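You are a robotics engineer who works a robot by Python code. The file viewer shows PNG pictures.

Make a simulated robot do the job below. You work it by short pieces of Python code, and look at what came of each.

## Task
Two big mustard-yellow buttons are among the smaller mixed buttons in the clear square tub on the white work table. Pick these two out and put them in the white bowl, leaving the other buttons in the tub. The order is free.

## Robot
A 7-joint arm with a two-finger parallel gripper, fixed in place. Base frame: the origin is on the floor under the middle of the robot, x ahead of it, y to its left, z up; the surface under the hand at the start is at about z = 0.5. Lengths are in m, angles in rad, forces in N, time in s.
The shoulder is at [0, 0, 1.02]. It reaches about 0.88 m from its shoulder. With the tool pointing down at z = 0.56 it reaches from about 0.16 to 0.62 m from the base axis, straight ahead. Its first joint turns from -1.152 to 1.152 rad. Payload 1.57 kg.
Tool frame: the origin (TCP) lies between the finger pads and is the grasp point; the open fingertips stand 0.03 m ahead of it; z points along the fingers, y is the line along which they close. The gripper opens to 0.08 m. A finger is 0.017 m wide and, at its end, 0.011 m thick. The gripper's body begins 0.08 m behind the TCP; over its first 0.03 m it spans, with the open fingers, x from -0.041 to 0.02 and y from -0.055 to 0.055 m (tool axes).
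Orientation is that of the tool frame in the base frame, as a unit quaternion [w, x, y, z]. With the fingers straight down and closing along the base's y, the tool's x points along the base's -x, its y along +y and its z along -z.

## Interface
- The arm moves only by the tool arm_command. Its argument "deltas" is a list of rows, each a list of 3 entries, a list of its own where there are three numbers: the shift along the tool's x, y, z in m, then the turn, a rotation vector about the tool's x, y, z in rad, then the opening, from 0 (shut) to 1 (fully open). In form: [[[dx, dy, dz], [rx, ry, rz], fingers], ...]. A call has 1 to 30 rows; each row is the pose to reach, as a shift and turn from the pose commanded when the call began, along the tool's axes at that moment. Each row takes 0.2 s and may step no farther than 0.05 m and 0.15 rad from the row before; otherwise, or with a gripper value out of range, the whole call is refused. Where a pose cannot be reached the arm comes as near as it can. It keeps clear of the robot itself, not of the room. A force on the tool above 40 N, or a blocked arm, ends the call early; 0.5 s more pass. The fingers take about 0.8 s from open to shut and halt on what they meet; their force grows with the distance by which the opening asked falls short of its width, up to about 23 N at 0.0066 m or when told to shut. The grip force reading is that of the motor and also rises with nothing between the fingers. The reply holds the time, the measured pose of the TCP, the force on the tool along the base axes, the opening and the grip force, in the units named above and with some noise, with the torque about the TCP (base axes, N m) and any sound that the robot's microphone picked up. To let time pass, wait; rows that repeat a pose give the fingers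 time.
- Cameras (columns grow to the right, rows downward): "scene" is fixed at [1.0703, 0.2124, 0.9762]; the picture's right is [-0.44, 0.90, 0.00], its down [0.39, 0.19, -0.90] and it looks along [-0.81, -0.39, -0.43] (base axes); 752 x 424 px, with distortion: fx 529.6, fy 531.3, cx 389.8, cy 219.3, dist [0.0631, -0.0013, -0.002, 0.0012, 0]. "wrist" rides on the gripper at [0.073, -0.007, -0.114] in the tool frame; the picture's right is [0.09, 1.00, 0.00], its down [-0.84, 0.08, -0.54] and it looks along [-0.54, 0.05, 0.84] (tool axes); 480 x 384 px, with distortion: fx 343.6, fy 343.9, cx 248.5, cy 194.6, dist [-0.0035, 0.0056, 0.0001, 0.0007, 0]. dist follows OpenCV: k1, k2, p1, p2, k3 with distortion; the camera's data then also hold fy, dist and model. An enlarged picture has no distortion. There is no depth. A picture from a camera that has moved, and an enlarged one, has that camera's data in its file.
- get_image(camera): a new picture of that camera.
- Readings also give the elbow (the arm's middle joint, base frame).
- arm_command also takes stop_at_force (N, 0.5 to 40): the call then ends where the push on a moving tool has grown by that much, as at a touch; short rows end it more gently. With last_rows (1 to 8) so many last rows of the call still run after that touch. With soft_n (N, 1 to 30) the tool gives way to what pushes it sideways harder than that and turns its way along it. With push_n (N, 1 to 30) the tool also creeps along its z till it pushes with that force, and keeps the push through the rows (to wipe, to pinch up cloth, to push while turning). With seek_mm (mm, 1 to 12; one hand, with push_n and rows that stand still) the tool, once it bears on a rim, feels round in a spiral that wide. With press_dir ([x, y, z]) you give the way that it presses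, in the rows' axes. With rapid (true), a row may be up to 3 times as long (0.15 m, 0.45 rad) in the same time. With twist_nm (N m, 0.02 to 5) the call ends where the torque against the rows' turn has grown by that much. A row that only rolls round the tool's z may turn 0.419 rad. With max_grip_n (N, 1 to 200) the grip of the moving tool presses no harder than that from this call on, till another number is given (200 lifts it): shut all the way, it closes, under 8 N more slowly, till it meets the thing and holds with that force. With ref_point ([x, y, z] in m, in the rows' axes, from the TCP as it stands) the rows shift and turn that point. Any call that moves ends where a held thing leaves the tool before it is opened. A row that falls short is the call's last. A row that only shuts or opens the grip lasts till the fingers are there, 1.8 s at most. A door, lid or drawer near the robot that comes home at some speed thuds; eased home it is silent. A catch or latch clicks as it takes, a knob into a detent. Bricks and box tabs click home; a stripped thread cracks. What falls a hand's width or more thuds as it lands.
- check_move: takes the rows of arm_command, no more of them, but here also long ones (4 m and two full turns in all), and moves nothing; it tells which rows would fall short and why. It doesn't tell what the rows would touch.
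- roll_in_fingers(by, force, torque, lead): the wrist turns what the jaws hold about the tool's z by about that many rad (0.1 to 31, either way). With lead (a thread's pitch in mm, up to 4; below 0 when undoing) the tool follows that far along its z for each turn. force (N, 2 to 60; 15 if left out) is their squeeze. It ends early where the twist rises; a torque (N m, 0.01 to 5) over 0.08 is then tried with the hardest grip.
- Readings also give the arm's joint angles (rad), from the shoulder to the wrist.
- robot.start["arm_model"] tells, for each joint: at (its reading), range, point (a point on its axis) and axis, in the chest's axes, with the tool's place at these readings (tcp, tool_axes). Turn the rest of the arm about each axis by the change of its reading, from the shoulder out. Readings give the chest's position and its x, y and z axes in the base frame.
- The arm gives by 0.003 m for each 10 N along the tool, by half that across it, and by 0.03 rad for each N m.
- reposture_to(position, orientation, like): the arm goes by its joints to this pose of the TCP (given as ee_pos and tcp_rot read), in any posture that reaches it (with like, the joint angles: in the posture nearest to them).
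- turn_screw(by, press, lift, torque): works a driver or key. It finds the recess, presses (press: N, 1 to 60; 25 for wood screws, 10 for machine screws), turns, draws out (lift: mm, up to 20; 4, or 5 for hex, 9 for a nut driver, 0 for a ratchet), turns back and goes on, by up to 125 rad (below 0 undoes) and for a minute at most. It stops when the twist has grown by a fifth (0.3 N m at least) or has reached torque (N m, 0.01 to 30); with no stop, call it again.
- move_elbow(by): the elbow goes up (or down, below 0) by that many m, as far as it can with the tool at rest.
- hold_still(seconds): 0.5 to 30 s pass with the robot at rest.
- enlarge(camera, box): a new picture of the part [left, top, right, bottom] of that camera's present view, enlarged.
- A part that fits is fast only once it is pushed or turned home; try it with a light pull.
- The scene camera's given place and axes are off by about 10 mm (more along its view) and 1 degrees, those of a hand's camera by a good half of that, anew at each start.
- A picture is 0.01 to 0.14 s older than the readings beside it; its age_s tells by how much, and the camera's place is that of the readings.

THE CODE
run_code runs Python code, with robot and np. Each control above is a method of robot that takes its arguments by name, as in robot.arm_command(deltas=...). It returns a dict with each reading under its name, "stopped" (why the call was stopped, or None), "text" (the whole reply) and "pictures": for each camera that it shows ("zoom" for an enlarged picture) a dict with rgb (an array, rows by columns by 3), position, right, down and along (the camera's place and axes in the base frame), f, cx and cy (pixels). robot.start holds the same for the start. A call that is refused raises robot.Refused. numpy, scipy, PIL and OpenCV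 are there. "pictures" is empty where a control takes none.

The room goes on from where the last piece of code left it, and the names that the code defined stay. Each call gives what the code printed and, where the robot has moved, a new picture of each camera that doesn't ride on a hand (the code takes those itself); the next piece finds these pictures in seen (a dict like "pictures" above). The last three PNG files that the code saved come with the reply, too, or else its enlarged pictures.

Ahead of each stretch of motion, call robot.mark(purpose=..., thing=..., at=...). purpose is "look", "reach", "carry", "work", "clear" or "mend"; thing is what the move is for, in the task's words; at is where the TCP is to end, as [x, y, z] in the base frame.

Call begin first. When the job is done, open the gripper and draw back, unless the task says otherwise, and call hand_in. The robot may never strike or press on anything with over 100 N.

Request:
begin()

```text
The code runs in /workdir/runs/start0.
time_s: 0.0
ee_pos: [0.3287, -0.3676, 0.796]
tcp_rot: [0.001, 0.0, 1.0, 0.0]
contact_force: [-0.5, 0.8, -0.4]
ft_torque: [0.0, 0.01, -0.01]
grip_width: 0.08
finger_force: 0.1
joint angles: [0.841, 0.695, 0.356, 1.433, 0.0, 0.658, -0.841]
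elbow: [0.1944, -0.2179, 1.2297]
chest position: [0.0004, -0.0, 1.0212]
chest axes: [[1.0, 0.0, 0.0], [0.0, 1.0, 0.0], [0.0, 0.0, 1.0]]
at 0 s; pictures: scene
```

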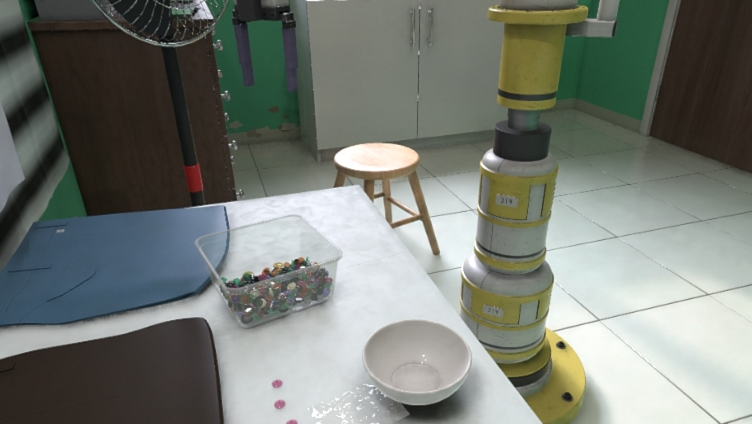

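```python
from PIL import Image
import cv2
print({k:v for k,v in robot.start.items() if k not in ('pictures',)})
z=robot.enlarge(camera='scene',box=[180,200,360,340])
Image.fromarray(z['pictures']['zoom']['rgb']).save('z1.png')
w=robot.get_image(camera='wrist')
print(w['text'])
Image.fromarray(w['pictures']['wrist']['rgb']).save('w0.png')
print({k:v for k,v in w['pictures']['wrist'].items() if k!='rgb'})
print({k:v for k,v in z['pictures']['zoom'].items() if k!='rgb'}, z['pictures']['zoom']['rgb'].shape)
```

```text
{'stopped': None, 'text': 'time_s: 0.0\nee_pos: [0.3287, -0.3676, 0.796]\ntcp_rot: [0.001, 0.0, 1.0, 0.0]\ncontact_force: [-0.5, 0.8, -0.4]\nft_torque: [0.0, 0.01, -0.01]\ngrip_width: 0.08\nfinger_force: 0.1\njoint angles: [0.841, 0.695, 0.356, 1.433, 0.0, 0.658, -0.841]\nelbow: [0.1944, -0.2179, 1.2297]\nchest position: [0.0004, -0.0, 1.0212]\nchest axes: [[1.0, 0.0, 0.0], [0.0, 1.0, 0.0], [0.0, 0.0, 1.0]]', 'time_s': 0.0, 'ee_pos': [0.3287, -0.3676, 0.796], 'tcp_rot': [0.001, 0.0, 1.0, 0.0], 'contact_force': [-0.5, 0.8, -0.4], 'ft_torque': [0.0, 0.01, -0.01], 'grip_width': 0.08, 'finger_force': 0.1, 'joint angles': [0.841, 0.695, 0.356, 1.433, 0.0, 0.658, -0.841], 'elbow': [0.1944, -0.2179, 1.2297], 'chest position': [0.0004, -0.0, 1.0212], 'chest axes': [[1.0, 0.0, 0.0], [0.0, 1.0, 0.0], [0.0, 0.0, 1.0]], 'arm_model': {'at': [0.84177, 0.69464, 0.35605, 1.43222, -0.00017, 0.65851, -0.84177], 'range': [[-1.11701, 1.11701], [-1.46608, 2.05949], [-0.45379, 1.65806], [0.03491, 2.56563], [-2.86234, 2.86234], [-2.00713, 2.00713], [-3.00197, 3.00197]], 'point': [[0.0, 0.0, -0.118], [0.0, 0.0, 0.0], [0.0788, -0.0882, 0.142], [0.1951, -0.2185, 0.209], [0.2481, -0.2778, 0.153], [0.3286, -0.3679, -0.0032], [0.3286, -0.3679, -0.0692]], 'axis': [[0.0, 0.0, -1.0], [0.7459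, 0.6661, 0.0], [0.7459, 0.6661, 0.0], [0.7459, 0.6661, 0.0], [0.4077, -0.4565, -0.7908], [0.7458, 0.6661, -0.0001], [0.0, -0.0001, -1.0]], 'slides': [False, False, False, False, False, False, False], 'tcp': [0.3286, -0.368, -0.2242], 'tool_axes': [[-1.0, 0.0, 0.0], [0.0, 1.0, -0.0001], [0.0, -0.0001, -1.0]]}}
taken
{'position': array([ 0.2558, -0.3734,  0.9101]), 'right': array([-9.210e-02,  9.957e-01,  5.000e-04]), 'down': array([0.8372, 0.0772, 0.5414]), 'along': array([ 0.5391,  0.0503, -0.8408]), 'f': 343.6, 'cx': 248.5, 'cy': 194.6, 'fy': 343.9, 'dist': array([-0.0035,  0.0056,  0.0001,  0.0007,  0.    ]), 'model': 'radial', 'age_s': 0.041}
{'position': array([1.0703, 0.2124, 0.9762]), 'right': array([-0.4369,  0.8995,  0.    ]), 'down': array([ 0.3883,  0.1886, -0.9021]), 'along': array([-0.8114, -0.3941, -0.4316]), 'f': 1598.9, 'cx': 734.9, 'cy': 58.0, 'age_s': 0.038} (421, 752, 3)
at 0 s; pictures: z1.png, w0.png
```

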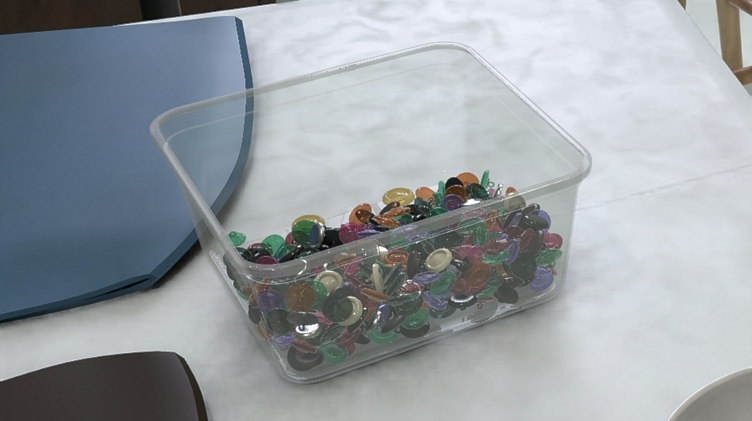

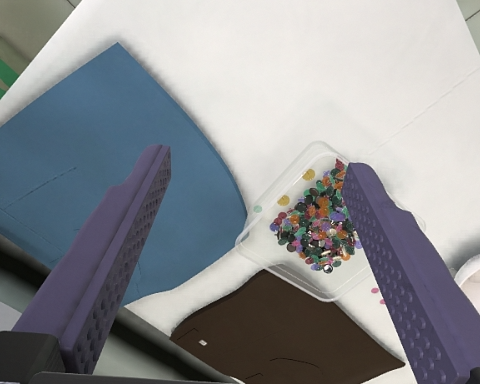

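```python
z2=robot.enlarge(camera='wrist',box=[225,130,425,310])
Image.fromarray(z2['pictures']['zoom']['rgb']).save('z2.png')
z3=robot.enlarge(camera='scene',box=[215,240,340,325])
Image.fromarray(z3['pictures']['zoom']['rgb']).save('z3.png')
z4=robot.enlarge(camera='wrist',box=[260,155,340,219])
Image.fromarray(z4['pictures']['zoom']['rgb']).save('z4.png')
for zz in (z2,z3,z4): print({k:v for k,v in zz['pictures']['zoom'].items() if k!='rgb'}, zz['pictures']['zoom']['rgb'].shape)
```

```text
{'position': array([ 0.2558, -0.3734,  0.9101]), 'right': array([-9.210e-02,  9.957e-01,  5.000e-04]), 'down': array([0.8372, 0.0772, 0.5414]), 'along': array([ 0.5391,  0.0503, -0.8408]), 'f': 733.7, 'cx': 76.6, 'cy': 137.7, 'age_s': 0.041} (384, 480, 3)
{'position': array([1.0703, 0.2124, 0.9762]), 'right': array([-0.4369,  0.8995,  0.    ]), 'down': array([ 0.3883,  0.1886, -0.9021]), 'along': array([-0.8114, -0.3941, -0.4316]), 'f': 2633.8, 'cx': 931.8, 'cy': -102.7, 'age_s': 0.038} (421, 752, 3)
{'position': array([ 0.2558, -0.3734,  0.9101]), 'right': array([-9.210e-02,  9.957e-01,  5.000e-04]), 'down': array([0.8372, 0.0772, 0.5414]), 'along': array([ 0.5391,  0.0503, -0.8408]), 'f': 2062.6, 'cx': -69.1, 'cy': 237.7, 'age_s': 0.041} (384, 480, 3)
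at 0 s; pictures: z2.png, z3.png, z4.png
```

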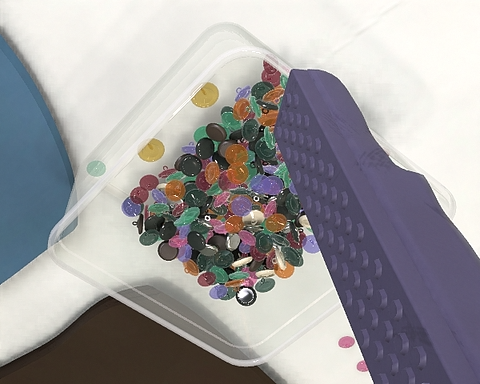

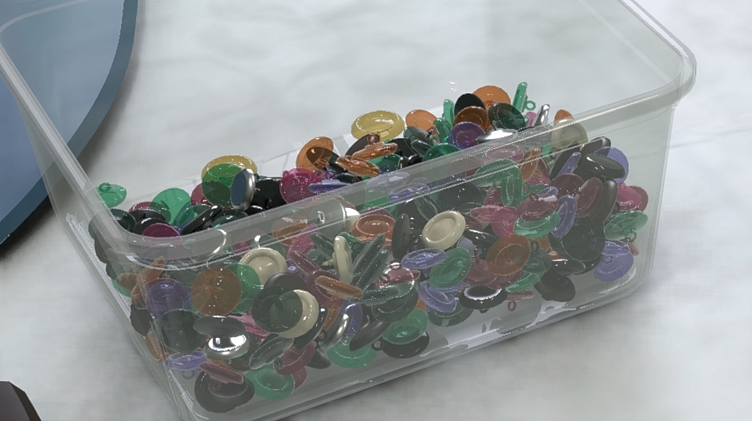

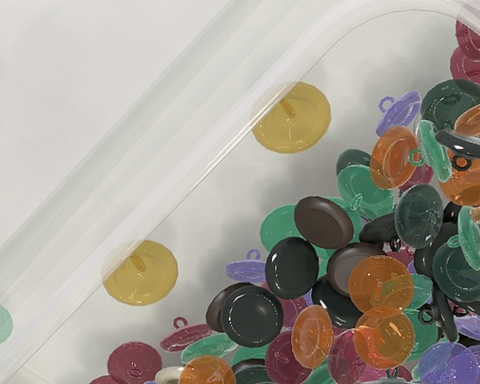

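```python
def ray(p,u,v):
    if 'dist' in p:
        K=np.array([[p['f'],0,p['cx']],[0,p['fy'],p['cy']],[0,0,1]])
        x,y=cv2.undistortPoints(np.array([[[u,v]]],float),K,np.array(p['dist'],float))[0,0]
    else:
        x=(u-p['cx'])/p['f'];y=(v-p['cy'])/p['f']
    d=np.array(p['along'])+x*np.array(p['right'])+y*np.array(p['down'])
    return np.array(p['position'],float),d/np.linalg.norm(d)
def tri(*rs):
    A=np.zeros((3,3));b=np.zeros(3)
    for o,d in rs:
        M=np.eye(3)-np.outer(d,d);A+=M;b+=M@o
    X=np.linalg.solve(A,b)
    return X,[float(np.linalg.norm(np.cross(X-o,d))) for o,d in rs]
def onz(r,z):
    o,d=r;return o+d*(z-o[2])/d[2]
def proj(p,X):
    X=np.atleast_2d(X)-p['position']
    c=np.stack([X@p['right'],X@p['down'],X@p['along']],1)
    if 'dist' in p:
        K=np.array([[p['f'],0,p['cx']],[0,p['fy'],p['cy']],[0,0,1]])
        return cv2.projectPoints(c,np.zeros(3),np.zeros(3),K,np.array(p['dist'],float))[0][:,0]
    return np.stack([p['cx']+p['f']*c[:,0]/c[:,2],p['cy']+p['f']*c[:,1]/c[:,2]],1)
np.set_printoptions(precision=4,suppress=True)
P=lambda z:z['pictures']['zoom']
print('A',tri(ray(P(z4),291,117),ray(P(z3),377,127)))
print('B',tri(ray(P(z4),141,272),ray(P(z3),229,170)))
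print('green',tri(ray(P(z2),96,168),ray(P(z3),111,194)))
for a,b in [((152,125),(50,245)),((455,42),(225,22)),((592,165),(458,210)),((255,272),(250,368))]:
    print(tri(ray(P(z),*a),ray(P(z2),*b)))
z5=robot.enlarge(camera='scene',box=[330,300,510,424])
Image.fromarray(P(z5)['rgb']).save('z5.png')
z6=robot.enlarge(camera='wrist',box=[360,230,480,326])
Image.fromarray(P(z6)['rgb']).save('z6.png')
s0=robot.get_image(camera='scene')['pictures']['scene']
w0=w['pictures']['wrist']
print(tri(ray(s0,277,384),ray(w0,375,290)))
```

```text
A (array([ 0.4664, -0.281 ,  0.5282]), [0.004820619322579934, 0.004820619322579897])
B (array([ 0.5095, -0.307 ,  0.5277]), [0.005311243436839635, 0.005311243436839296])
green (array([ 0.5308, -0.3391,  0.5214]), [0.004841971081711751, 0.004841971081711916])
(array([ 0.5443, -0.3682,  0.5875]), [0.007703488613530389, 0.007703488613530317])
(array([ 0.392 , -0.2924,  0.589 ]), [0.002605551371955454, 0.00260555137195553])
(array([ 0.4877, -0.1447,  0.5938]), [0.0028949200619040644, 0.002894920061904005])
(array([ 0.6309, -0.2287,  0.5908]), [0.004234459584857486, 0.004234459584857591])
(array([ 0.6796, -0.1259,  0.5157]), [0.0037134686802801162, 0.003713468680280167])
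at 0 s; pictures: z5.png, z6.png
```

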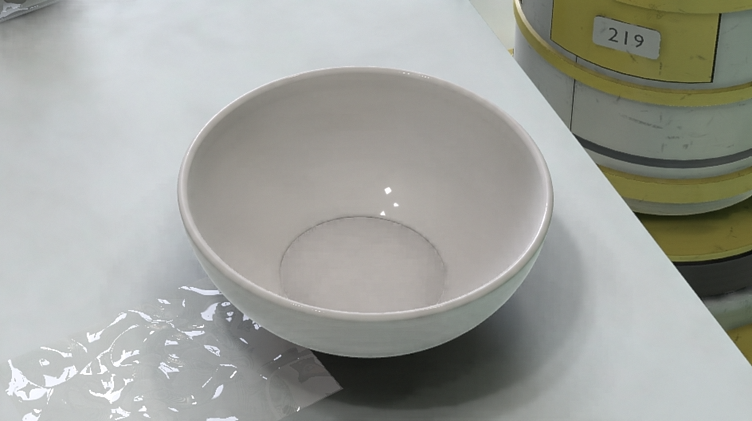

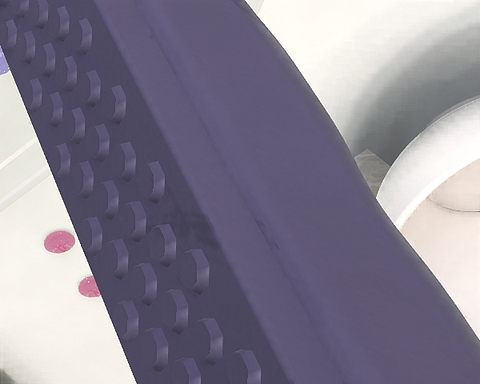

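```python
from scipy.spatial.transform import Rotation as Rot
from scipy.optimize import least_squares
rimpts=[(179,195),(200,130),(260,87),(360,67),(450,84),(520,128),(553,195),(530,262),(470,302),(370,321),(280,303),(205,255)]
for zr in (0.555,0.57,0.585):
    Q=np.array([onz(ray(P(z5),*p),zr) for p in rimpts])[:,:2]
    r=least_squares(lambda c:np.linalg.norm(Q-c[:2],axis=1)-c[2],[*Q.mean(0),0.06])
    print(zr,r.x,np.abs(r.fun).max(), [np.linalg.norm(onz(ray(P(z6),*p),zr)[:2]-r.x[:2]) for p in [(378,200),(410,147),(478,98)]])
f1=robot.enlarge(camera='wrist',box=[120,125,200,189]);Image.fromarray(P(f1)['rgb']).save('f1.png')
f2=robot.enlarge(camera='wrist',box=[320,145,400,209]);Image.fromarray(P(f2)['rgb']).save('f2.png')
def qR(q): return Rot.from_quat([q[1],q[2],q[3],q[0]])
R0=qR([0,0,1,0])
def Ryaw(deg): return Rot.from_euler('z',deg,degrees=True)*R0
cmd={'p':np.array(robot.start['ee_pos']),'R':R0,'g':1.0}
def row(p,R,g):
    return [list(map(float,cmd['R'].inv().apply(np.array(p)-cmd['p']))),list(map(float,(cmd['R'].inv()*R).as_rotvec())),float(g)]
for p in [(0.466,-0.281,0.66),(0.466,-0.281,0.54),(0.51,-0.307,0.54),(0.51,-0.307,0.66),(0.59,0.055,0.66),(0.59,0.055,0.56)]:
    print(p,robot.check_move(deltas=[row(p,Ryaw(59),0.5)])['text'])
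tp=np.array(robot.start['ee_pos'])
for f,s in((f1,-1),(f2,1)):
    print(proj(P(f),np.array([tp+R0.apply([x,s*y,0.03]) for x in(-0.0085,0.0085) for y in (0.04,0.051)])))
```

```text
0.555 [0.5997 0.0198 0.0663] 0.001164986754234723 [np.float64(0.05838536521516011), np.float64(0.062279679852641295), np.float64(0.06500529834287641)]
0.57 [0.6164 0.0266 0.0639] 0.0011234986223211119 [np.float64(0.0838557987807718), np.float64(0.09516205115635044), np.float64(0.1012210334951436)]
0.585 [0.6332 0.0335 0.0615] 0.001082010490554959 [np.float64(0.1162606040164204), np.float64(0.13021453115419482), np.float64(0.1375245731740221)]
(0.466, -0.281, 0.66) every row is in reach
(0.466, -0.281, 0.54) every row is in reach
(0.51, -0.307, 0.54) every row is in reach
(0.51, -0.307, 0.66) every row is in reach
(0.59, 0.055, 0.66) every row is in reach
(0.59, 0.055, 0.56) every row is in reach
[[246.0246 259.5587]
 [105.7315 248.2836]
 [235.7445  60.147 ]
 [ 87.0439  47.481 ]]
[[ 39.6843 219.2569]
 [172.6908 229.9463]
 [ 87.2607  29.1521]
 [227.7806  41.1213]]
at 0 s; pictures: scene, f1.png, f2.png
```

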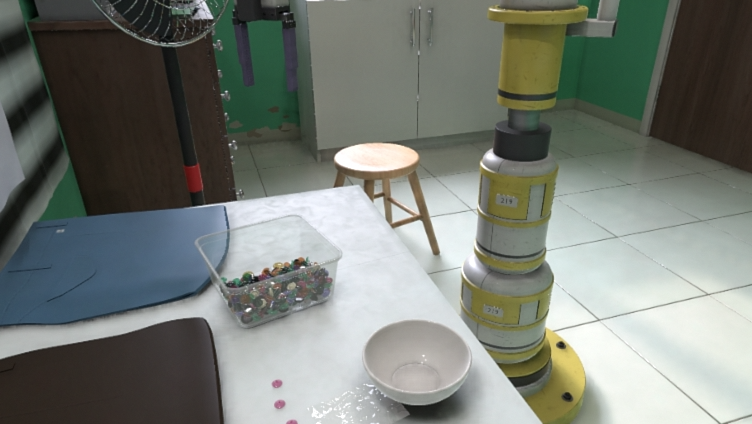

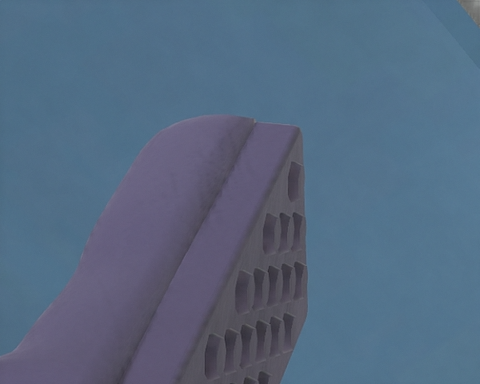

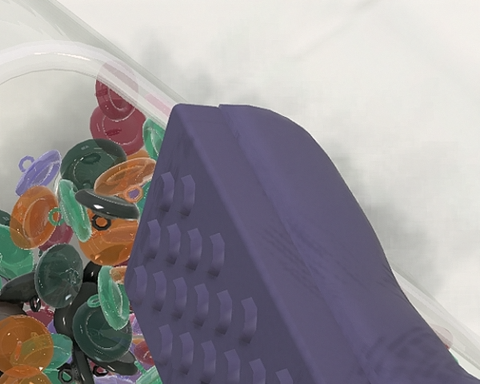

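```python
def sm(t): return t*t*(3-2*t)
def move(p,R=None,g=None,n=8,**kw):
    p=np.array(p,float);R=cmd['R'] if R is None else R;g=cmd['g'] if g is None else g
    rv=(cmd['R'].inv()*R).as_rotvec();rows=[]
    for i in range(1,n+1):
        s=sm(i/n)
        rows.append(row(cmd['p']+s*(p-cmd['p']),cmd['R']*Rot.from_rotvec(s*rv),cmd['g']+s*(g-cmd['g'])))
    r=robot.arm_command(deltas=rows,**kw)
    if r['stopped']: cmd.update(p=np.array(r['ee_pos']),R=qR(r['tcp_rot']),g=g)
    else: cmd.update(p=p,R=R,g=g)
    print(r['text']);return r
def zoom(cam,box,name=None):
    q=P(robot.enlarge(camera=cam,box=[int(b) for b in box]))
    if name: Image.fromarray(q['rgb']).save(name)
    return q
robot.mark(purpose='reach',thing='first big mustard-yellow button',at=[0.462,-0.283,0.54])
r1=move([0.460,-0.283,0.655],Ryaw(59),0.45,n=12)
w1=robot.get_image(camera='wrist')['pictures']['wrist']
Image.fromarray(w1['rgb']).resize((960,768),Image.LANCZOS).save('w1.png')
print({k:v for k,v in w1.items() if k!='rgb'})
```

```text
time_s: 2.8
ee_pos: [0.459, -0.2824, 0.6549]
tcp_rot: [0.001, -0.492, 0.871, 0.002]
contact_force: [0.0, 0.5, -0.2]
ft_torque: [-0.01, 0.04, -0.01]
grip_width: 0.036
finger_force: 0.1
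joint angles: [0.553, 1.103, 0.337, 1.101, 0.009, 0.602, -1.59]
elbow: [0.2981, -0.1818, 1.0991]
joints allow a turn about the tool's z of: [4.538, -1.396]
chest position: [0.0004, -0.0, 1.0212]
chest axes: [[1.0, 0.0, 0.0], [0.0, 1.0, 0.0], [0.0, 0.0, 1.0]]
{'position': array([ 0.4269, -0.3479,  0.7686]), 'right': array([-0.9005,  0.4348,  0.0022]), 'down': array([0.3648, 0.753 , 0.5478]), 'along': array([ 0.2364,  0.494 , -0.8366]), 'f': 343.6, 'cx': 248.5, 'cy': 194.6, 'fy': 343.9, 'dist': array([-0.0035,  0.0056,  0.0001,  0.0007,  0.    ]), 'model': 'radial', 'age_s': 0.024}
at 3 s; pictures: scene, w1.png
```

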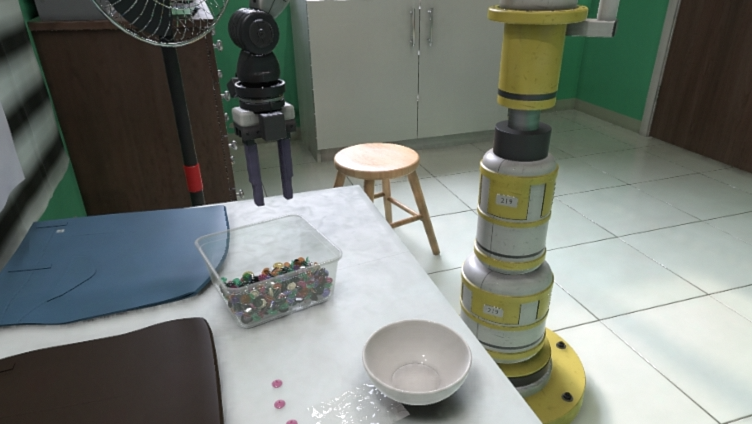

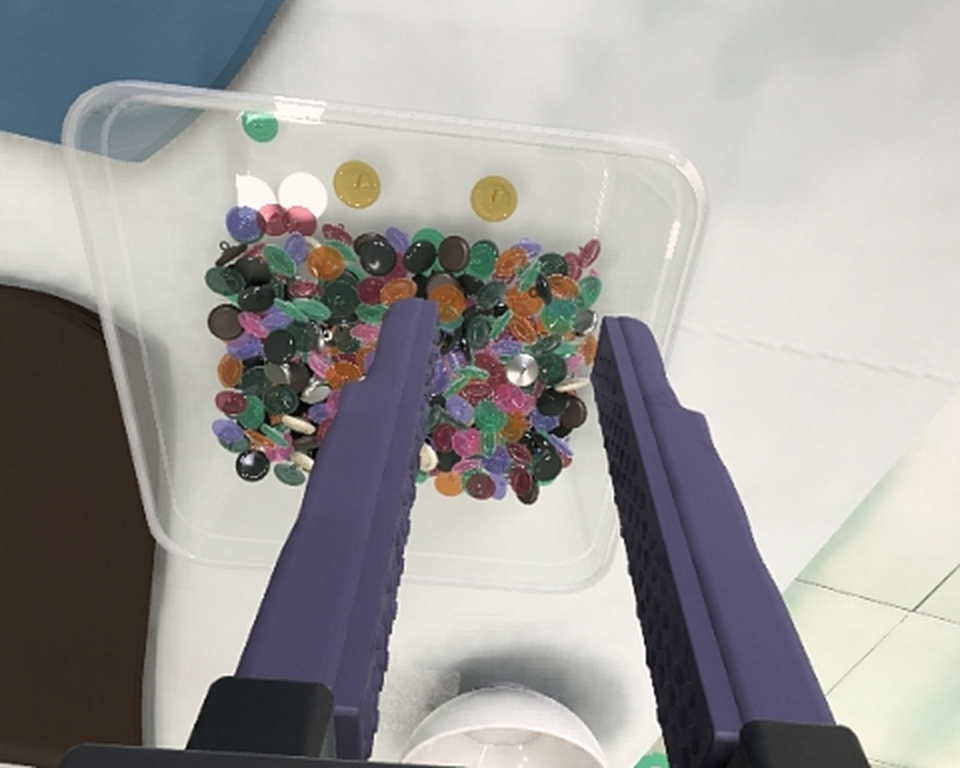

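```python
a1=zoom('wrist',[207,68,287,132],'a1.png')
b1=zoom('wrist',[138,60,218,124],'b1.png')
g1=zoom('wrist',[190,120,330,232],'g1.png')
```

```text
at 3 s; pictures: a1.png, b1.png, g1.png
```

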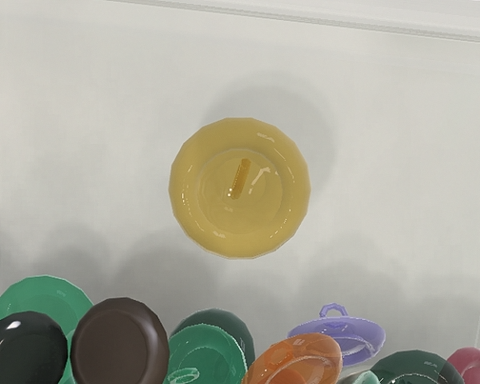

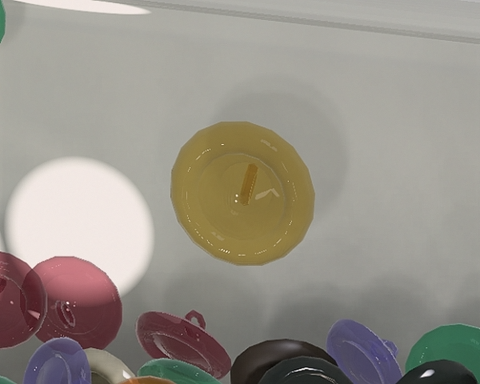

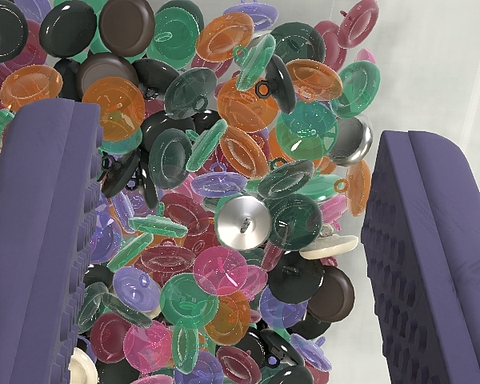

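```python
h1=zoom('wrist',[95,45,315,221],'h1.png')
s1=zoom('scene',[210,150,335,220],'s1.png')
s2=zoom('scene',[210,245,335,315],'s2.png')
```

```text
at 3 s; pictures: h1.png, s1.png, s2.png
```

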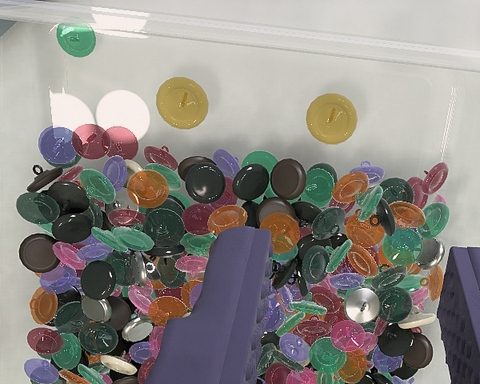

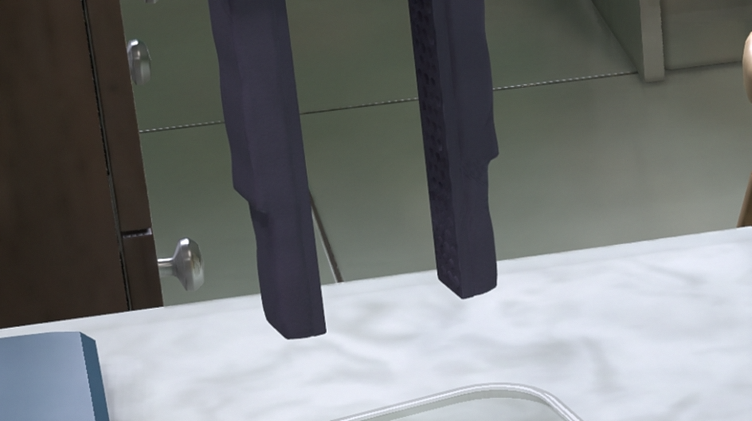

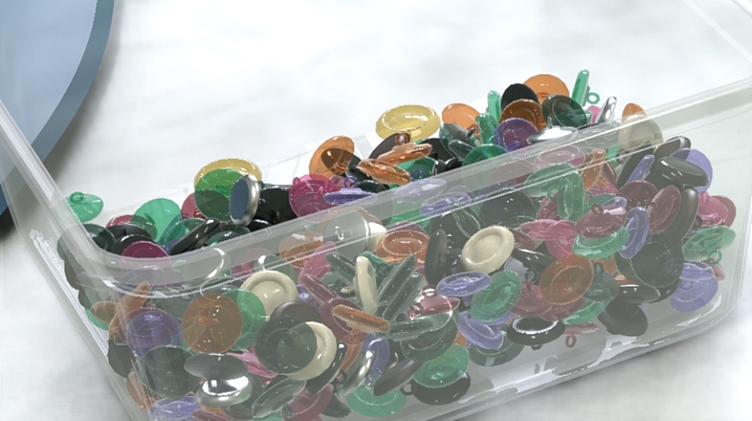

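```python
T0=(np.array(robot.start['ee_pos']),qR(robot.start['tcp_rot']))
T1=(np.array(r1['ee_pos']),qR(r1['tcp_rot']))
def camR(p): return Rot.from_matrix(np.array([p['right'],p['down'],p['along']]).T)
for T,p in ((T0,w0),(T1,w1)):
    print(T[1].inv().apply(p['position']-T[0]),(T[1].inv()*camR(p)).as_rotvec())
ct=(T0[1].inv().apply(w0['position']-T0[0])+T1[1].inv().apply(w1['position']-T1[0]))/2
cR=Rot.concatenate([T0[1].inv()*camR(w0),T1[1].inv()*camR(w1)]).mean()
def toolof(p):
    R=camR(p)*cR.inv();return p['position']-R.apply(ct),R
def isw(p): return p['position'][0]<1.0
def corr(p,x):
    d=x[:6] if isw(p) else x[6:12]
    R=camR(p);q=dict(p);q['position']=p['position']+R.apply(d[:3])
    M=(R*Rot.from_rotvec(d[3:])).as_matrix();q['right'],q['down'],q['along']=M.T
    return q
Z2,Z3,Z4,F1,F2=P(z2),P(z3),P(z4),P(f1),P(f2)
pts={'A':[(Z4,291,117.5,1.5),(a1,240,188,1.5),(s2,407.5,124,2)],
'B':[(Z4,141,272,1.5),(b1,242.5,193.5,1.5),(s2,228,177,3)],
'green':[(Z2,96,168,1.5),(h1,76,39,1.5),(s2,86,207,6)],
'brown':[(Z4,324,222,2),(h1,288,179,1.5)],
'pur':[(Z4,387,104,1.5),(a1,334,312,2)],
'ring':[(Z4,461,162,1.5),(g1,263,89,1.5)],
'red':[(Z4,180,323,1.5),(b1,194,320,2)],
'or':[(Z4,380,287,2),(g1,113,107,2)],
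'sil':[(Z2,247,296,1.5),(w1,125.8,232.3,1)],
'or2':[(Z2,174,190,1.5),(h1,148,188,1.5)],
}
# finger corners: (picture,u,v,sigma,toolpose,sx,y)
TT0,TT1=toolof(w0),toolof(w1)
fing=[(F1,300,126,4,toolof(F1),1,-.04),(F2,174,104,4,toolof(F2),1,.04),(F1,308,313,8,toolof(F1),-1,-.04),(F2,125,285,8,toolof(F2),-1,.04),
(g1,97,100,3,toolof(g1),1,-.018),(g1,383,131,3,toolof(g1),1,.018),(g1,362,236,6,toolof(g1),-1,.018),
(s1,326,333,3,TT1,-1,-.018),(s1,438,279,3,TT1,1,.018),(s1,462,298,3,TT1,-1,.018)]
def ba():
    names=list(pts)
    X0=[tri(*[ray(p,u,v) for p,u,v,s in pts[n]])[0] for n in names]
    def res(x,pr=False):
        out=[x[:3]/.005,x[3:6]/.009,x[6:9]/.012,x[9:12]/.017,[(x[12]-.008)/.001,x[13]/.0007]]
        for i,n in enumerate(names):
            X=x[14+3*i:17+3*i]
            e=[(proj(corr(p,x),X)[0]-(u,v))/s for p,u,v,s in pts[n]];out+=e
            if pr: print(n,X,np.round(np.concatenate(e),1))
        for p,u,v,s,T,sx,y in fing:
            X=T[0]+T[1].apply([sx*x[12],y+np.sign(y)*x[13],.03])
            e=(proj(corr(p,x),X)[0]-(u,v))/s;out.append(e)
            if pr: print('f',np.round(e,1))
        return np.concatenate(out)
    r=least_squares(res,np.concatenate([np.zeros(12),[.008,0],*X0]),x_scale=0.001)
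    res(r.x,True);sd=np.sqrt(np.diag(np.linalg.inv(r.jac.T@r.jac)))
    print(r.x[:14]);print(sd[:20])
    return r.x,{n:r.x[14+3*i:17+3*i] for i,n in enumerate(names)}
cal,XX=ba()
for n,p,d in(('A',a1,142),('B',b1,143)):
    q=corr(p,cal);print(n,'diam',d/q['f']*((XX[n]-q['position'])@q['along']))
```

```text
[ 0.0727 -0.0058 -0.1142] [-0.4618 -0.42    1.4354]
[ 0.0722 -0.006  -0.114 ] [-0.4659 -0.4245  1.4339]
A [ 0.4669 -0.2815  0.5097] [ 0.  -0.1 -0.1  0.   0.2 -0.1]
B [ 0.5107 -0.3082  0.5098] [-0.3  0.   0.1  0.1  0.2  0. ]
green [ 0.533  -0.3409  0.5039] [ 0.9  0.4  0.2 -0.4 -0.9  0.1]
brown [ 0.4892 -0.2705  0.516 ] [ 0.1  0.  -0.  -0.1]
pur [ 0.4634 -0.2602  0.5059] [-0.2 -0.1  0.   0.2]
ring [ 0.4669 -0.2461  0.523 ] [ 0.3  0.2 -0.1 -0.4]
red [ 0.5263 -0.2963  0.5064] [-0.2 -0.1  0.1  0.1]
or [ 0.4987 -0.2576  0.526 ] [-0.1 -0.   0.   0.1]
sil [ 0.6108 -0.2271  0.5322] [-0.2 -0.3 -0.1  0.3]
or2 [ 0.5341 -0.2899  0.5197] [ 0.4  0.1 -0.1 -0.2]
f [-0.3 -0.3]
f [ 0.1 -0.3]
f [-0.4  0.1]
f [-0.3 -0.2]
f [0.7 1.3]
f [-0.2 -0.4]
f [-0.1 -0.3]
f [ 0.2 -0.3]
f [-0.2 -0.1]
f [-0.   0.4]
[-0.0044 -0.0053  0.0006  0.0011 -0.006  -0.0084  0.0038  0.006  -0.0022
 -0.0117  0.003   0.0014  0.0082  0.0008]
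[0.0004 0.0005 0.0013 0.0027 0.002  0.0039 0.0088 0.0089 0.0091 0.01
 0.0099 0.0079 0.0002 0.0003 0.0004 0.0005 0.0014 0.0007 0.0006 0.0017]
A diam 0.017809130433520618
B diam 0.017775030385550106
at 3 s; pictures: none, as the robot has not moved
```

```python
robot.mark(purpose='reach',thing='first big mustard-yellow button',at=[0.467,-0.2815,0.534])
r2=move([0.4675,-0.282,0.556],Ryaw(59),0.40,n=7)
w2=robot.get_image(camera='wrist')['pictures']['wrist']
Image.fromarray(w2['rgb']).resize((960,768),Image.LANCZOS).save('w2.png')
def zat(wp,X,name,half=40,cam='wrist'):
    u,v=proj(corr(wp,cal),X)[0]
    q=zoom(cam,[u-half,v-half*.8,u+half,v+half*.8],name);print(name,'pred',proj(corr(q,cal),X)[0]);return q
a2=zat(w2,XX['A'],'a2.png');b2=zat(w2,XX['B'],'b2.png')
```

```text
time_s: 4.5
ee_pos: [0.4668, -0.2813, 0.5569]
tcp_rot: [0.001, -0.492, 0.871, -0.001]
contact_force: [-0.4, -0.1, -0.2]
ft_torque: [0.0, 0.04, 0.02]
grip_width: 0.0331
finger_force: 0.1
joint angles: [0.543, 1.386, 0.298, 0.878, 0.0, 0.576, -1.571]
elbow: [0.3103, -0.186, 1.0053]
joints allow a turn about the tool's z of: [4.538, -1.396]
chest position: [0.0004, -0.0, 1.0212]
chest axes: [[1.0, 0.0, 0.0], [0.0, 1.0, 0.0], [0.0, 0.0, 1.0]]
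a2.png pred [240.106  193.4716]
b2.png pred [245.4393 194.5278]
at 5 s; pictures: scene, w2.png, a2.png, b2.png
```

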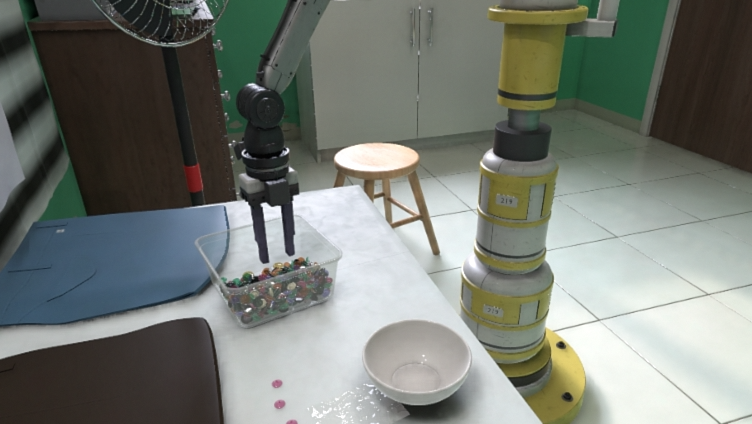

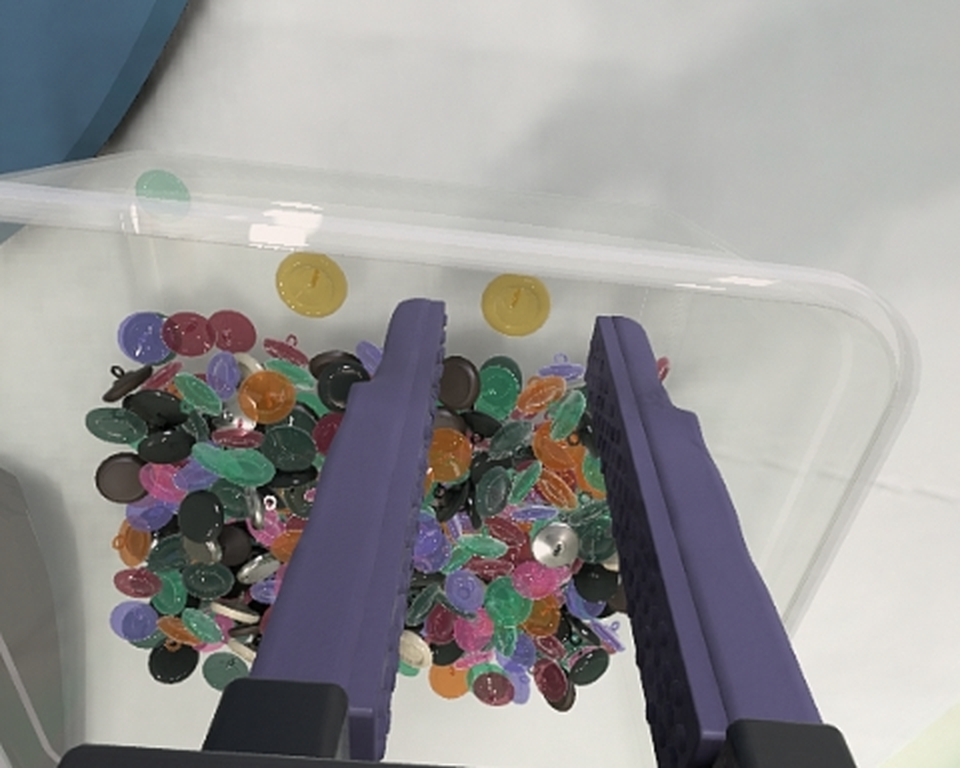

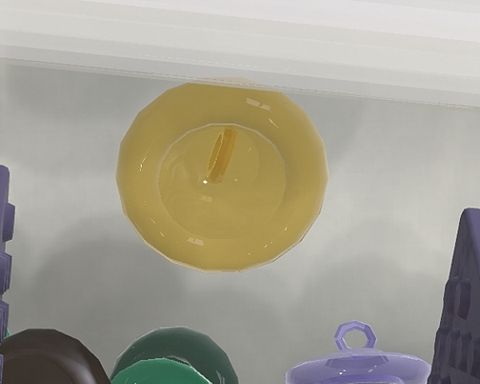

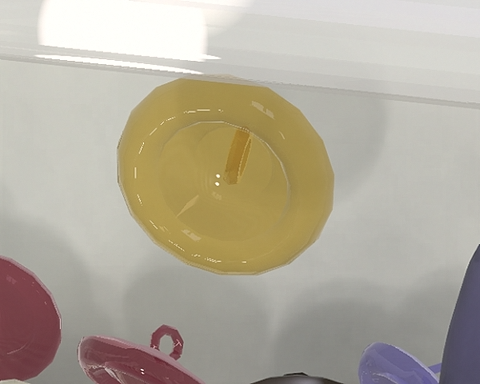

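```python
for n,p,u,v,d in(('A',a2,222,175,211),('B',b2,226,175,215)):
    q=corr(p,cal);r=ray(q,u,v);X=onz(r,0.5097);T=toolof(p)
    print(n,X,T[1].inv().apply(X-T[0]),'diam',d/q['f']*((X-q['position'])@q['along']),T[0],(Ryaw(59).inv()*T[1]).as_rotvec())
pts['A'].append((a2,222,175,5));pts['B'].append((b2,226,175,5));pts['pur'].append((a2,355,338,5));pts['red'].append((b2,167,343,5))
cal2,XX2=ba()
```

```text
A [ 0.4676 -0.2837  0.5097] [ 0.0013 -0.0001  0.0462] diam 0.01770324663948432 [ 0.4681 -0.2825  0.5559] [0.0019 0.0006 0.0022]
B [ 0.5112 -0.3104  0.5097] [ 0.0016 -0.0513  0.0463] diam 0.017812984109822495 [ 0.4681 -0.2825  0.5559] [0.0019 0.0006 0.0022]
A [ 0.4677 -0.282   0.5071] [ 0.2 -0.6 -0.8 -0.4  0.  -0.1  1.2  1.3]
B [ 0.5126 -0.3093  0.5072] [-1.   0.5 -0.7 -0.4  0.   0.5  2.7  1.4]
green [ 0.5353 -0.3425  0.5017] [ 0.5  0.6  0.4 -0.3 -0.9  0.2]
brown [ 0.4903 -0.2709  0.5138] [ 0.3  0.2 -0.1 -0.4]
pur [ 0.4641 -0.2604  0.5035] [ 0.3 -0.1 -0.6 -0.4  0.8  0.4]
ring [ 0.4673 -0.2463  0.5216] [ 0.9  0.5 -0.2 -1. ]
red [ 0.5293 -0.2967  0.5024] [-0.4  0.4 -0.9 -0.   2.2  0.1]
or [ 0.4999 -0.2576  0.5238] [ 0.4  0.2 -0.1 -0.4]
sil [ 0.616  -0.2254  0.5282] [ 0.3  0.5  0.1 -0.5]
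or2 [ 0.5371 -0.29    0.5158] [ 0.6  0.2 -0.1 -0.3]
f [ 0.2 -0.7]
f [-1.   0.1]
f [-0.2  0.1]
f [-0.9  0.2]
f [-0.3  1. ]
f [ 0.1 -0.2]
f [ 0.  -0.1]
f [-0.1 -0.1]
f [ 0.1 -0.4]
f [0.4 0.1]
[-0.0033 -0.005  -0.0031  0.0016 -0.0117 -0.0125  0.0088  0.0042 -0.0196
 -0.0155  0.0014  0.0064  0.0084  0.0015]
[0.0003 0.0003 0.0011 0.0015 0.0016 0.0032 0.0087 0.0089 0.0074 0.0097
 0.0097 0.0075 0.0002 0.0003 0.0003 0.0004 0.001  0.0006 0.0006 0.0012]
at 5 s; pictures: none, as the robot has not moved
```

```python
r3=move([0.4671,-0.2827,0.5335],n=5,stop_at_force=3)
def grip(g,**kw):
    r=robot.arm_command(deltas=[[[0,0,0],[0,0,0],g]],**kw);cmd['g']=g;print(r['text']);return r
if not r3['stopped']:
    r4=grip(0.0,max_grip_n=9)
w3=robot.get_image(camera='wrist')['pictures']['wrist']
a3=zat(w3,XX['A'],'a3.png',half=60)
s3=zoom('scene',[210,235,335,305],'s3.png')
```

```text
time_s: 6.0
ee_pos: [0.467, -0.2829, 0.5346]
tcp_rot: [0.001, -0.492, 0.871, -0.002]
contact_force: [-0.6, -1.0, -0.7]
ft_torque: [0.0, -0.03, 0.0]
grip_width: 0.0331
finger_force: 0.0
joint angles: [0.545, 1.461, 0.281, 0.815, 0.0, 0.583, -1.573]
elbow: [0.31, -0.1836, 0.9815]
joints allow a turn about the tool's z of: [4.538, -1.396]
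chest position: [0.0004, -0.0, 1.0212]
chest axes: [[1.0, 0.0, 0.0], [0.0, 1.0, 0.0], [0.0, 0.0, 1.0]]
time_s: 7.2
ee_pos: [0.4669, -0.283, 0.5346]
tcp_rot: [0.001, -0.492, 0.871, -0.002]
contact_force: [-0.2, 0.1, 0.3]
mean force: [-0.03, 0.22, 0.05]
ft_torque: [0.02, 0.0, -0.05]
grip_width: 0.0169
finger_force: 7.5
joint angles: [0.545, 1.461, 0.281, 0.815, 0.0, 0.581, -1.573]
elbow: [0.31, -0.1836, 0.9815]
joints allow a turn about the tool's z of: [4.538, -1.396]
chest position: [0.0004, -0.0, 1.0212]
chest axes: [[1.0, 0.0, 0.0], [0.0, 1.0, 0.0], [0.0, 0.0, 1.0]]
a3.png pred [243.1639 195.7332]
at 7 s; pictures: scene, a3.png, s3.png
```

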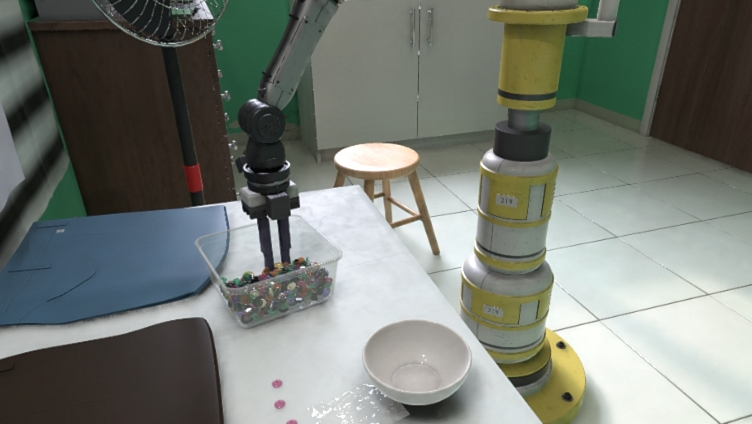

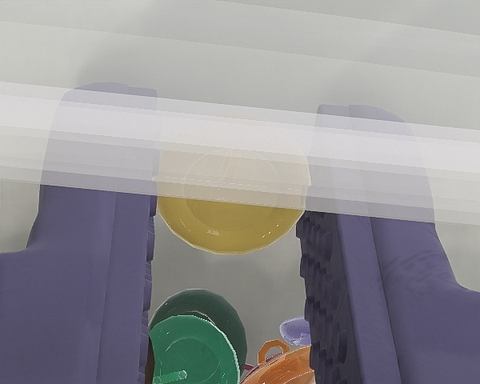

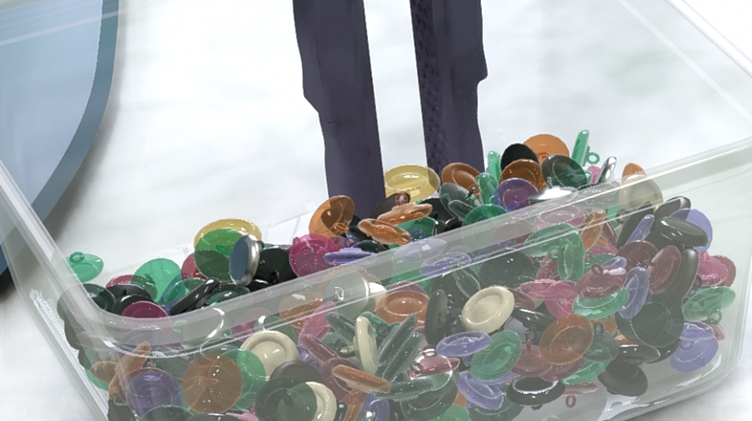

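```python
obs=[(P(z5),p) for p in rimpts]+[(P(z6),p) for p in [(378,200),(410,147),(478,98)]]
for c in (cal,cal2):
    def rs(x): return [np.linalg.norm(onz(ray(corr(p,c),*uv),x[2])[:2]-x[:2])-x[3] for p,uv in obs[:12]]
    for zr in (0.545,0.555,0.565):
        r=least_squares(lambda y:rs([y[0],y[1],zr,y[2]]),[0.6,0.02,0.065]);print(zr,r.x)
    for zf in (0.503,0.508): print('floor',onz(ray(corr(P(z5),c),363,272),zf),np.linalg.norm(onz(ray(corr(P(z5),c),280,272),zf)-onz(ray(corr(P(z5),c),446,272),zf)))
    for a,b in [((152,125),(50,245)),((455,42),(225,22)),((592,165),(458,210)),((255,272),(250,368))]:
        print(tri(ray(corr(P(z),c),*a),ray(corr(Z2,c),*b)))
    print('w1 bowl', [onz(ray(corr(w1,c),252,364),zz) for zz in (0.545,0.555)])
```

```text
0.545 [0.6065 0.0291 0.0657]
0.555 [0.6174 0.0336 0.0642]
0.565 [0.6283 0.038  0.0626]
floor [0.6056 0.029  0.503 ] 0.060076342518427486
floor [0.6106 0.031  0.508 ] 0.05943546981322945
(array([ 0.5455, -0.3705,  0.5722]), [0.0018950625703652705, 0.0018950625703651114])
(array([ 0.3913, -0.2925,  0.5702]), [0.001881643261988016, 0.0018816432619880167])
(array([ 0.4895, -0.1411,  0.5772]), [0.00012282727046790024, 0.00012282727046797443])
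(array([ 0.6337, -0.228 ,  0.5765]), [0.00010554403775423484, 0.00010554403775426036])
w1 bowl [array([ 0.5875, -0.017 ,  0.545 ]), array([ 0.5803, -0.0323,  0.555 ])]
0.545 [0.6124 0.0361 0.0667]
0.555 [0.6232 0.0405 0.0651]
0.565 [0.634  0.0449 0.0636]
floor [0.6123 0.0361 0.503 ] 0.06096221244016413
floor [0.6173 0.0381 0.508 ] 0.060324381431549536
(array([ 0.5475, -0.3721,  0.5717]), [0.0023947716903336904, 0.002394771690333606])
(array([ 0.391 , -0.2927,  0.5689]), [0.0022039879861367384, 0.0022039879861367414])
(array([ 0.4899, -0.1394,  0.5752]), [0.0006635959775505147, 0.0006635959775505308])
(array([ 0.6364, -0.2279,  0.5751]), [0.0003240400617806996, 0.0003240400617807784])
w1 bowl [array([ 0.5892, -0.0142,  0.545 ]), array([ 0.582 , -0.0294,  0.555 ])]
at 7 s; pictures: none, as the robot has not moved
```

```python
def arc_rows(goal,ztop,n,g=None,rad=0.04,gspan=(0,1)):
    p0=cmd['p'];goal=np.array(goal,float);g=cmd['g'] if g is None else g
    W=[p0,np.array([*p0[:2],ztop]),np.array([*goal[:2],ztop]),goal]
    path=[W[0]]
    for i in (1,2):
        a=W[i-1]-W[i];b=W[i+1]-W[i];la,lb=np.linalg.norm(a),np.linalg.norm(b)
        A=W[i]+a/la*min(rad,la*.9);B=W[i]+b/lb*min(rad,lb*.9)
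        path+=[(1-t)**2*A+2*t*(1-t)*W[i]+t*t*B for t in np.linspace(0,1,20)]
    path=np.array(path+[W[3]]);L=np.r_[0,np.cumsum(np.linalg.norm(np.diff(path,axis=0),axis=1))]
    rows=[];ps=[]
    for i in range(1,n+1):
        s=sm(i/n);p=np.array([np.interp(s*L[-1],L,path[:,k]) for k in range(3)]);ps.append(p)
        gs=np.clip((s-gspan[0])/(gspan[1]-gspan[0]),0,1)
        rows.append(row(p,cmd['R'],cmd['g']+gs*(g-cmd['g'])))
    return rows,np.array(ps),g
def arc(goal,ztop,n,**kw):
    rows,ps,g=arc_rows(goal,ztop,n,**kw)
    c=robot.check_move(deltas=rows)['text'];print(c)
    assert 'every row' in c
    r=robot.arm_command(deltas=rows)
    if r['stopped']: cmd.update(p=np.array(r['ee_pos']),R=qR(r['tcp_rot']),g=g)
    else: cmd.update(p=np.array(goal,float),g=g)
    print(r['text']);return r
print(robot.check_move(deltas=[row([0.611,0.040,0.535],cmd['R'],0)])['text'])
robot.mark(purpose='carry',thing='first big mustard-yellow button',at=[0.609,0.039,0.54])
r5=arc([0.609,0.039,0.562],0.638,20)
w4=robot.get_image(camera='wrist')['pictures']['wrist']
Image.fromarray(w4['rgb']).resize((960,768),Image.LANCZOS).save('w4.png')
s4=zoom('scene',[330,300,510,424],'s4.png')
```

```text
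would fall short: row 1 (row 1: the arm is stretched; short by 0.006 m and 0.0 rad; no clear posture reaches the last pose from here; it does with the tool turned by [-0.262, -0.454, 0.0] rad about the base axes)
every row is in reach
time_s: 11.7
ee_pos: [0.6079, 0.0391, 0.5614]
tcp_rot: [0.001, -0.492, 0.871, -0.002]
contact_force: [0.3, -0.2, -0.7]
ft_torque: [0.0, 0.03, 0.01]
grip_width: 0.0168
finger_force: 7.6
joint angles: [-0.065, 1.693, 0.059, 0.466, -0.002, 0.92, -0.962]
elbow: [0.3589, 0.023, 0.937]
joints allow a turn about the tool's z of: [3.84, -1.92]
chest position: [0.0004, -0.0, 1.0212]
chest axes: [[1.0, 0.0, 0.0], [0.0, 1.0, 0.0], [0.0, 0.0, 1.0]]
at 12 s; pictures: scene, w4.png, s4.png
```

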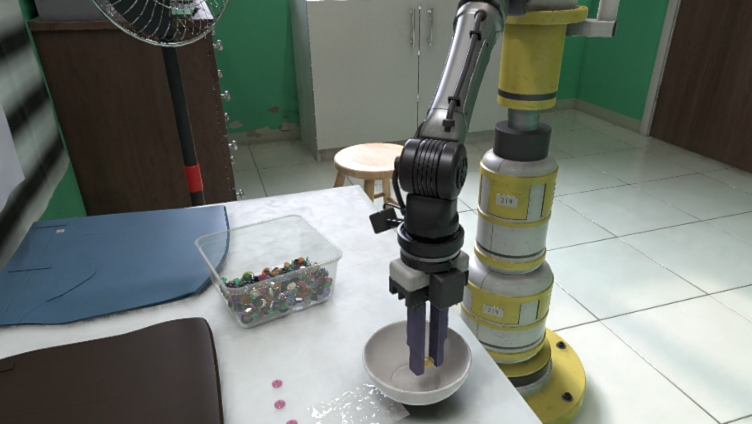

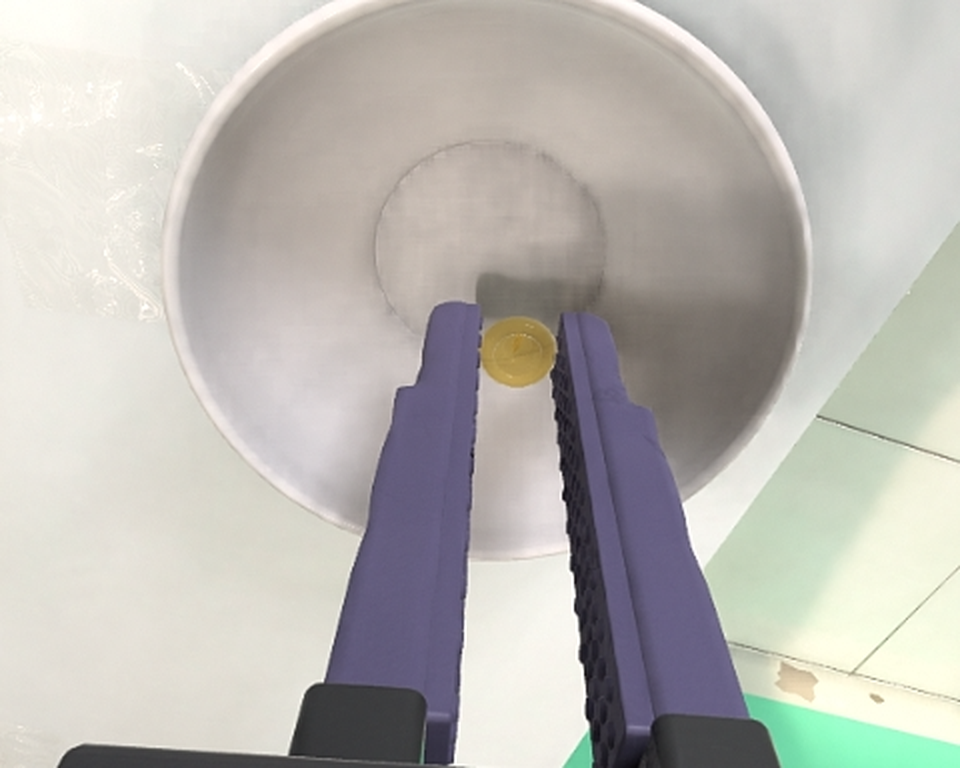

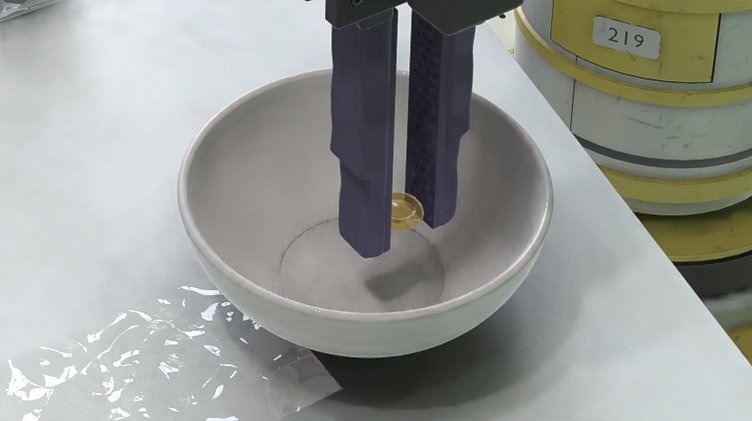

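```python
fo=[(w4,(u/2,v/2)) for u,v in [(375,245),(395,188),(440,151),(490,140),(550,157),(590,197),(606,250),(596,298),(392,303),(415,328)]]+[(P(z5),p) for p in [(280,272),(292,242),(320,223),(355,216),(400,223),(430,243),(446,272)]]
for c in (cal,cal2):
    r=least_squares(lambda x:[np.linalg.norm(onz(ray(corr(p,c),*uv),x[2])[:2]-x[:2])-x[3] for p,uv in fo],[0.607,0.03,0.505,0.03]);print(r.x,np.abs(r.fun).max())
    print('held',tri(ray(corr(w4,c),259.2,176),ray(corr(s4,c),398,210)))
for p in [(0.607,0.038,0.538),(0.604,0.037,0.538),(0.602,0.037,0.537),(0.600,0.037,0.536)]:
    print(p,robot.check_move(deltas=[row(p,cmd['R'],0)])['text'])
```

```text
[0.6107 0.0291 0.5065 0.03  ] 0.0019872799919091154
held (array([0.6083, 0.0407, 0.5376]), [0.001807778186322027, 0.0018077781863221052])
[0.6119 0.0326 0.4986 0.0322] 0.004509027147650408
held (array([0.6089, 0.0449, 0.5317]), [0.0028379118968093827, 0.0028379118968094256])
(0.607, 0.038, 0.538) every row is in reach
(0.604, 0.037, 0.538) every row is in reach
(0.602, 0.037, 0.537) every row is in reach
(0.6, 0.037, 0.536) every row is in reach
at 12 s; pictures: scene
```

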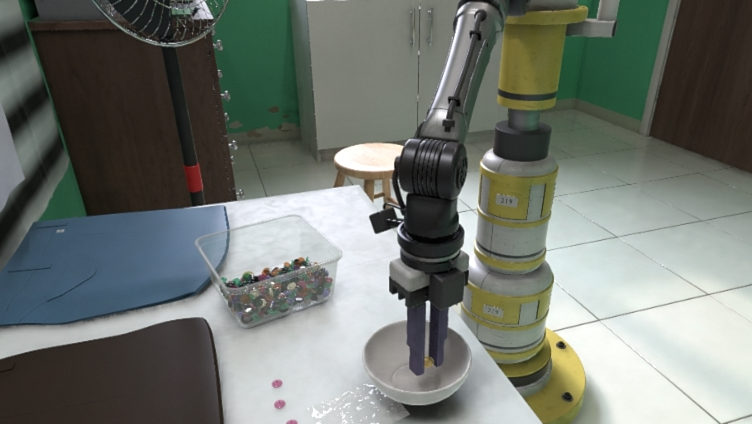

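```python
r6=move([0.608,0.038,0.5395],n=5,stop_at_force=2.5)
robot.mark(purpose='clear',thing='first big mustard-yellow button',at=[float(v) for v in cmd['p']])
r7=grip(0.32)
w5=robot.get_image(camera='wrist')['pictures']['wrist']
Image.fromarray(w5['rgb']).resize((960,768),Image.LANCZOS).save('w5.png')
s5=zoom('scene',[330,300,510,424],'s5.png')
```

```text
time_s: 13.1
ee_pos: [0.6052, 0.0378, 0.5406]
tcp_rot: [0.001, -0.492, 0.871, -0.002]
contact_force: [-0.5, -0.5, 0.6]
ft_torque: [-0.02, 0.01, 0.0]
grip_width: 0.0168
finger_force: 7.4
joint angles: [-0.063, 1.82, -0.005, 0.36, -0.002, 0.965, -0.963]
elbow: [0.3499, 0.0215, 0.9001]
joints allow a turn about the tool's z of: [3.84, -1.92]
chest position: [0.0004, -0.0, 1.0212]
chest axes: [[1.0, 0.0, 0.0], [0.0, 1.0, 0.0], [0.0, 0.0, 1.0]]
time_s: 13.7
ee_pos: [0.6074, 0.0384, 0.5405]
tcp_rot: [0.001, -0.492, 0.871, -0.002]
contact_force: [0.6, 0.6, -0.4]
mean force: [-0.4, 0.19, -0.12]
ft_torque: [0.01, 0.02, -0.02]
grip_width: 0.0261
finger_force: 0.0
joint angles: [-0.063, 1.838, -0.021, 0.342, -0.002, 0.979, -0.963]
elbow: [0.3513, 0.0225, 0.9008]
joints allow a turn about the tool's z of: [3.84, -1.92]
chest position: [0.0004, -0.0, 1.0212]
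chest axes: [[1.0, 0.0, 0.0], [0.0, 1.0, 0.0], [0.0, 0.0, 1.0]]
at 14 s; pictures: scene, w5.png, s5.png
```

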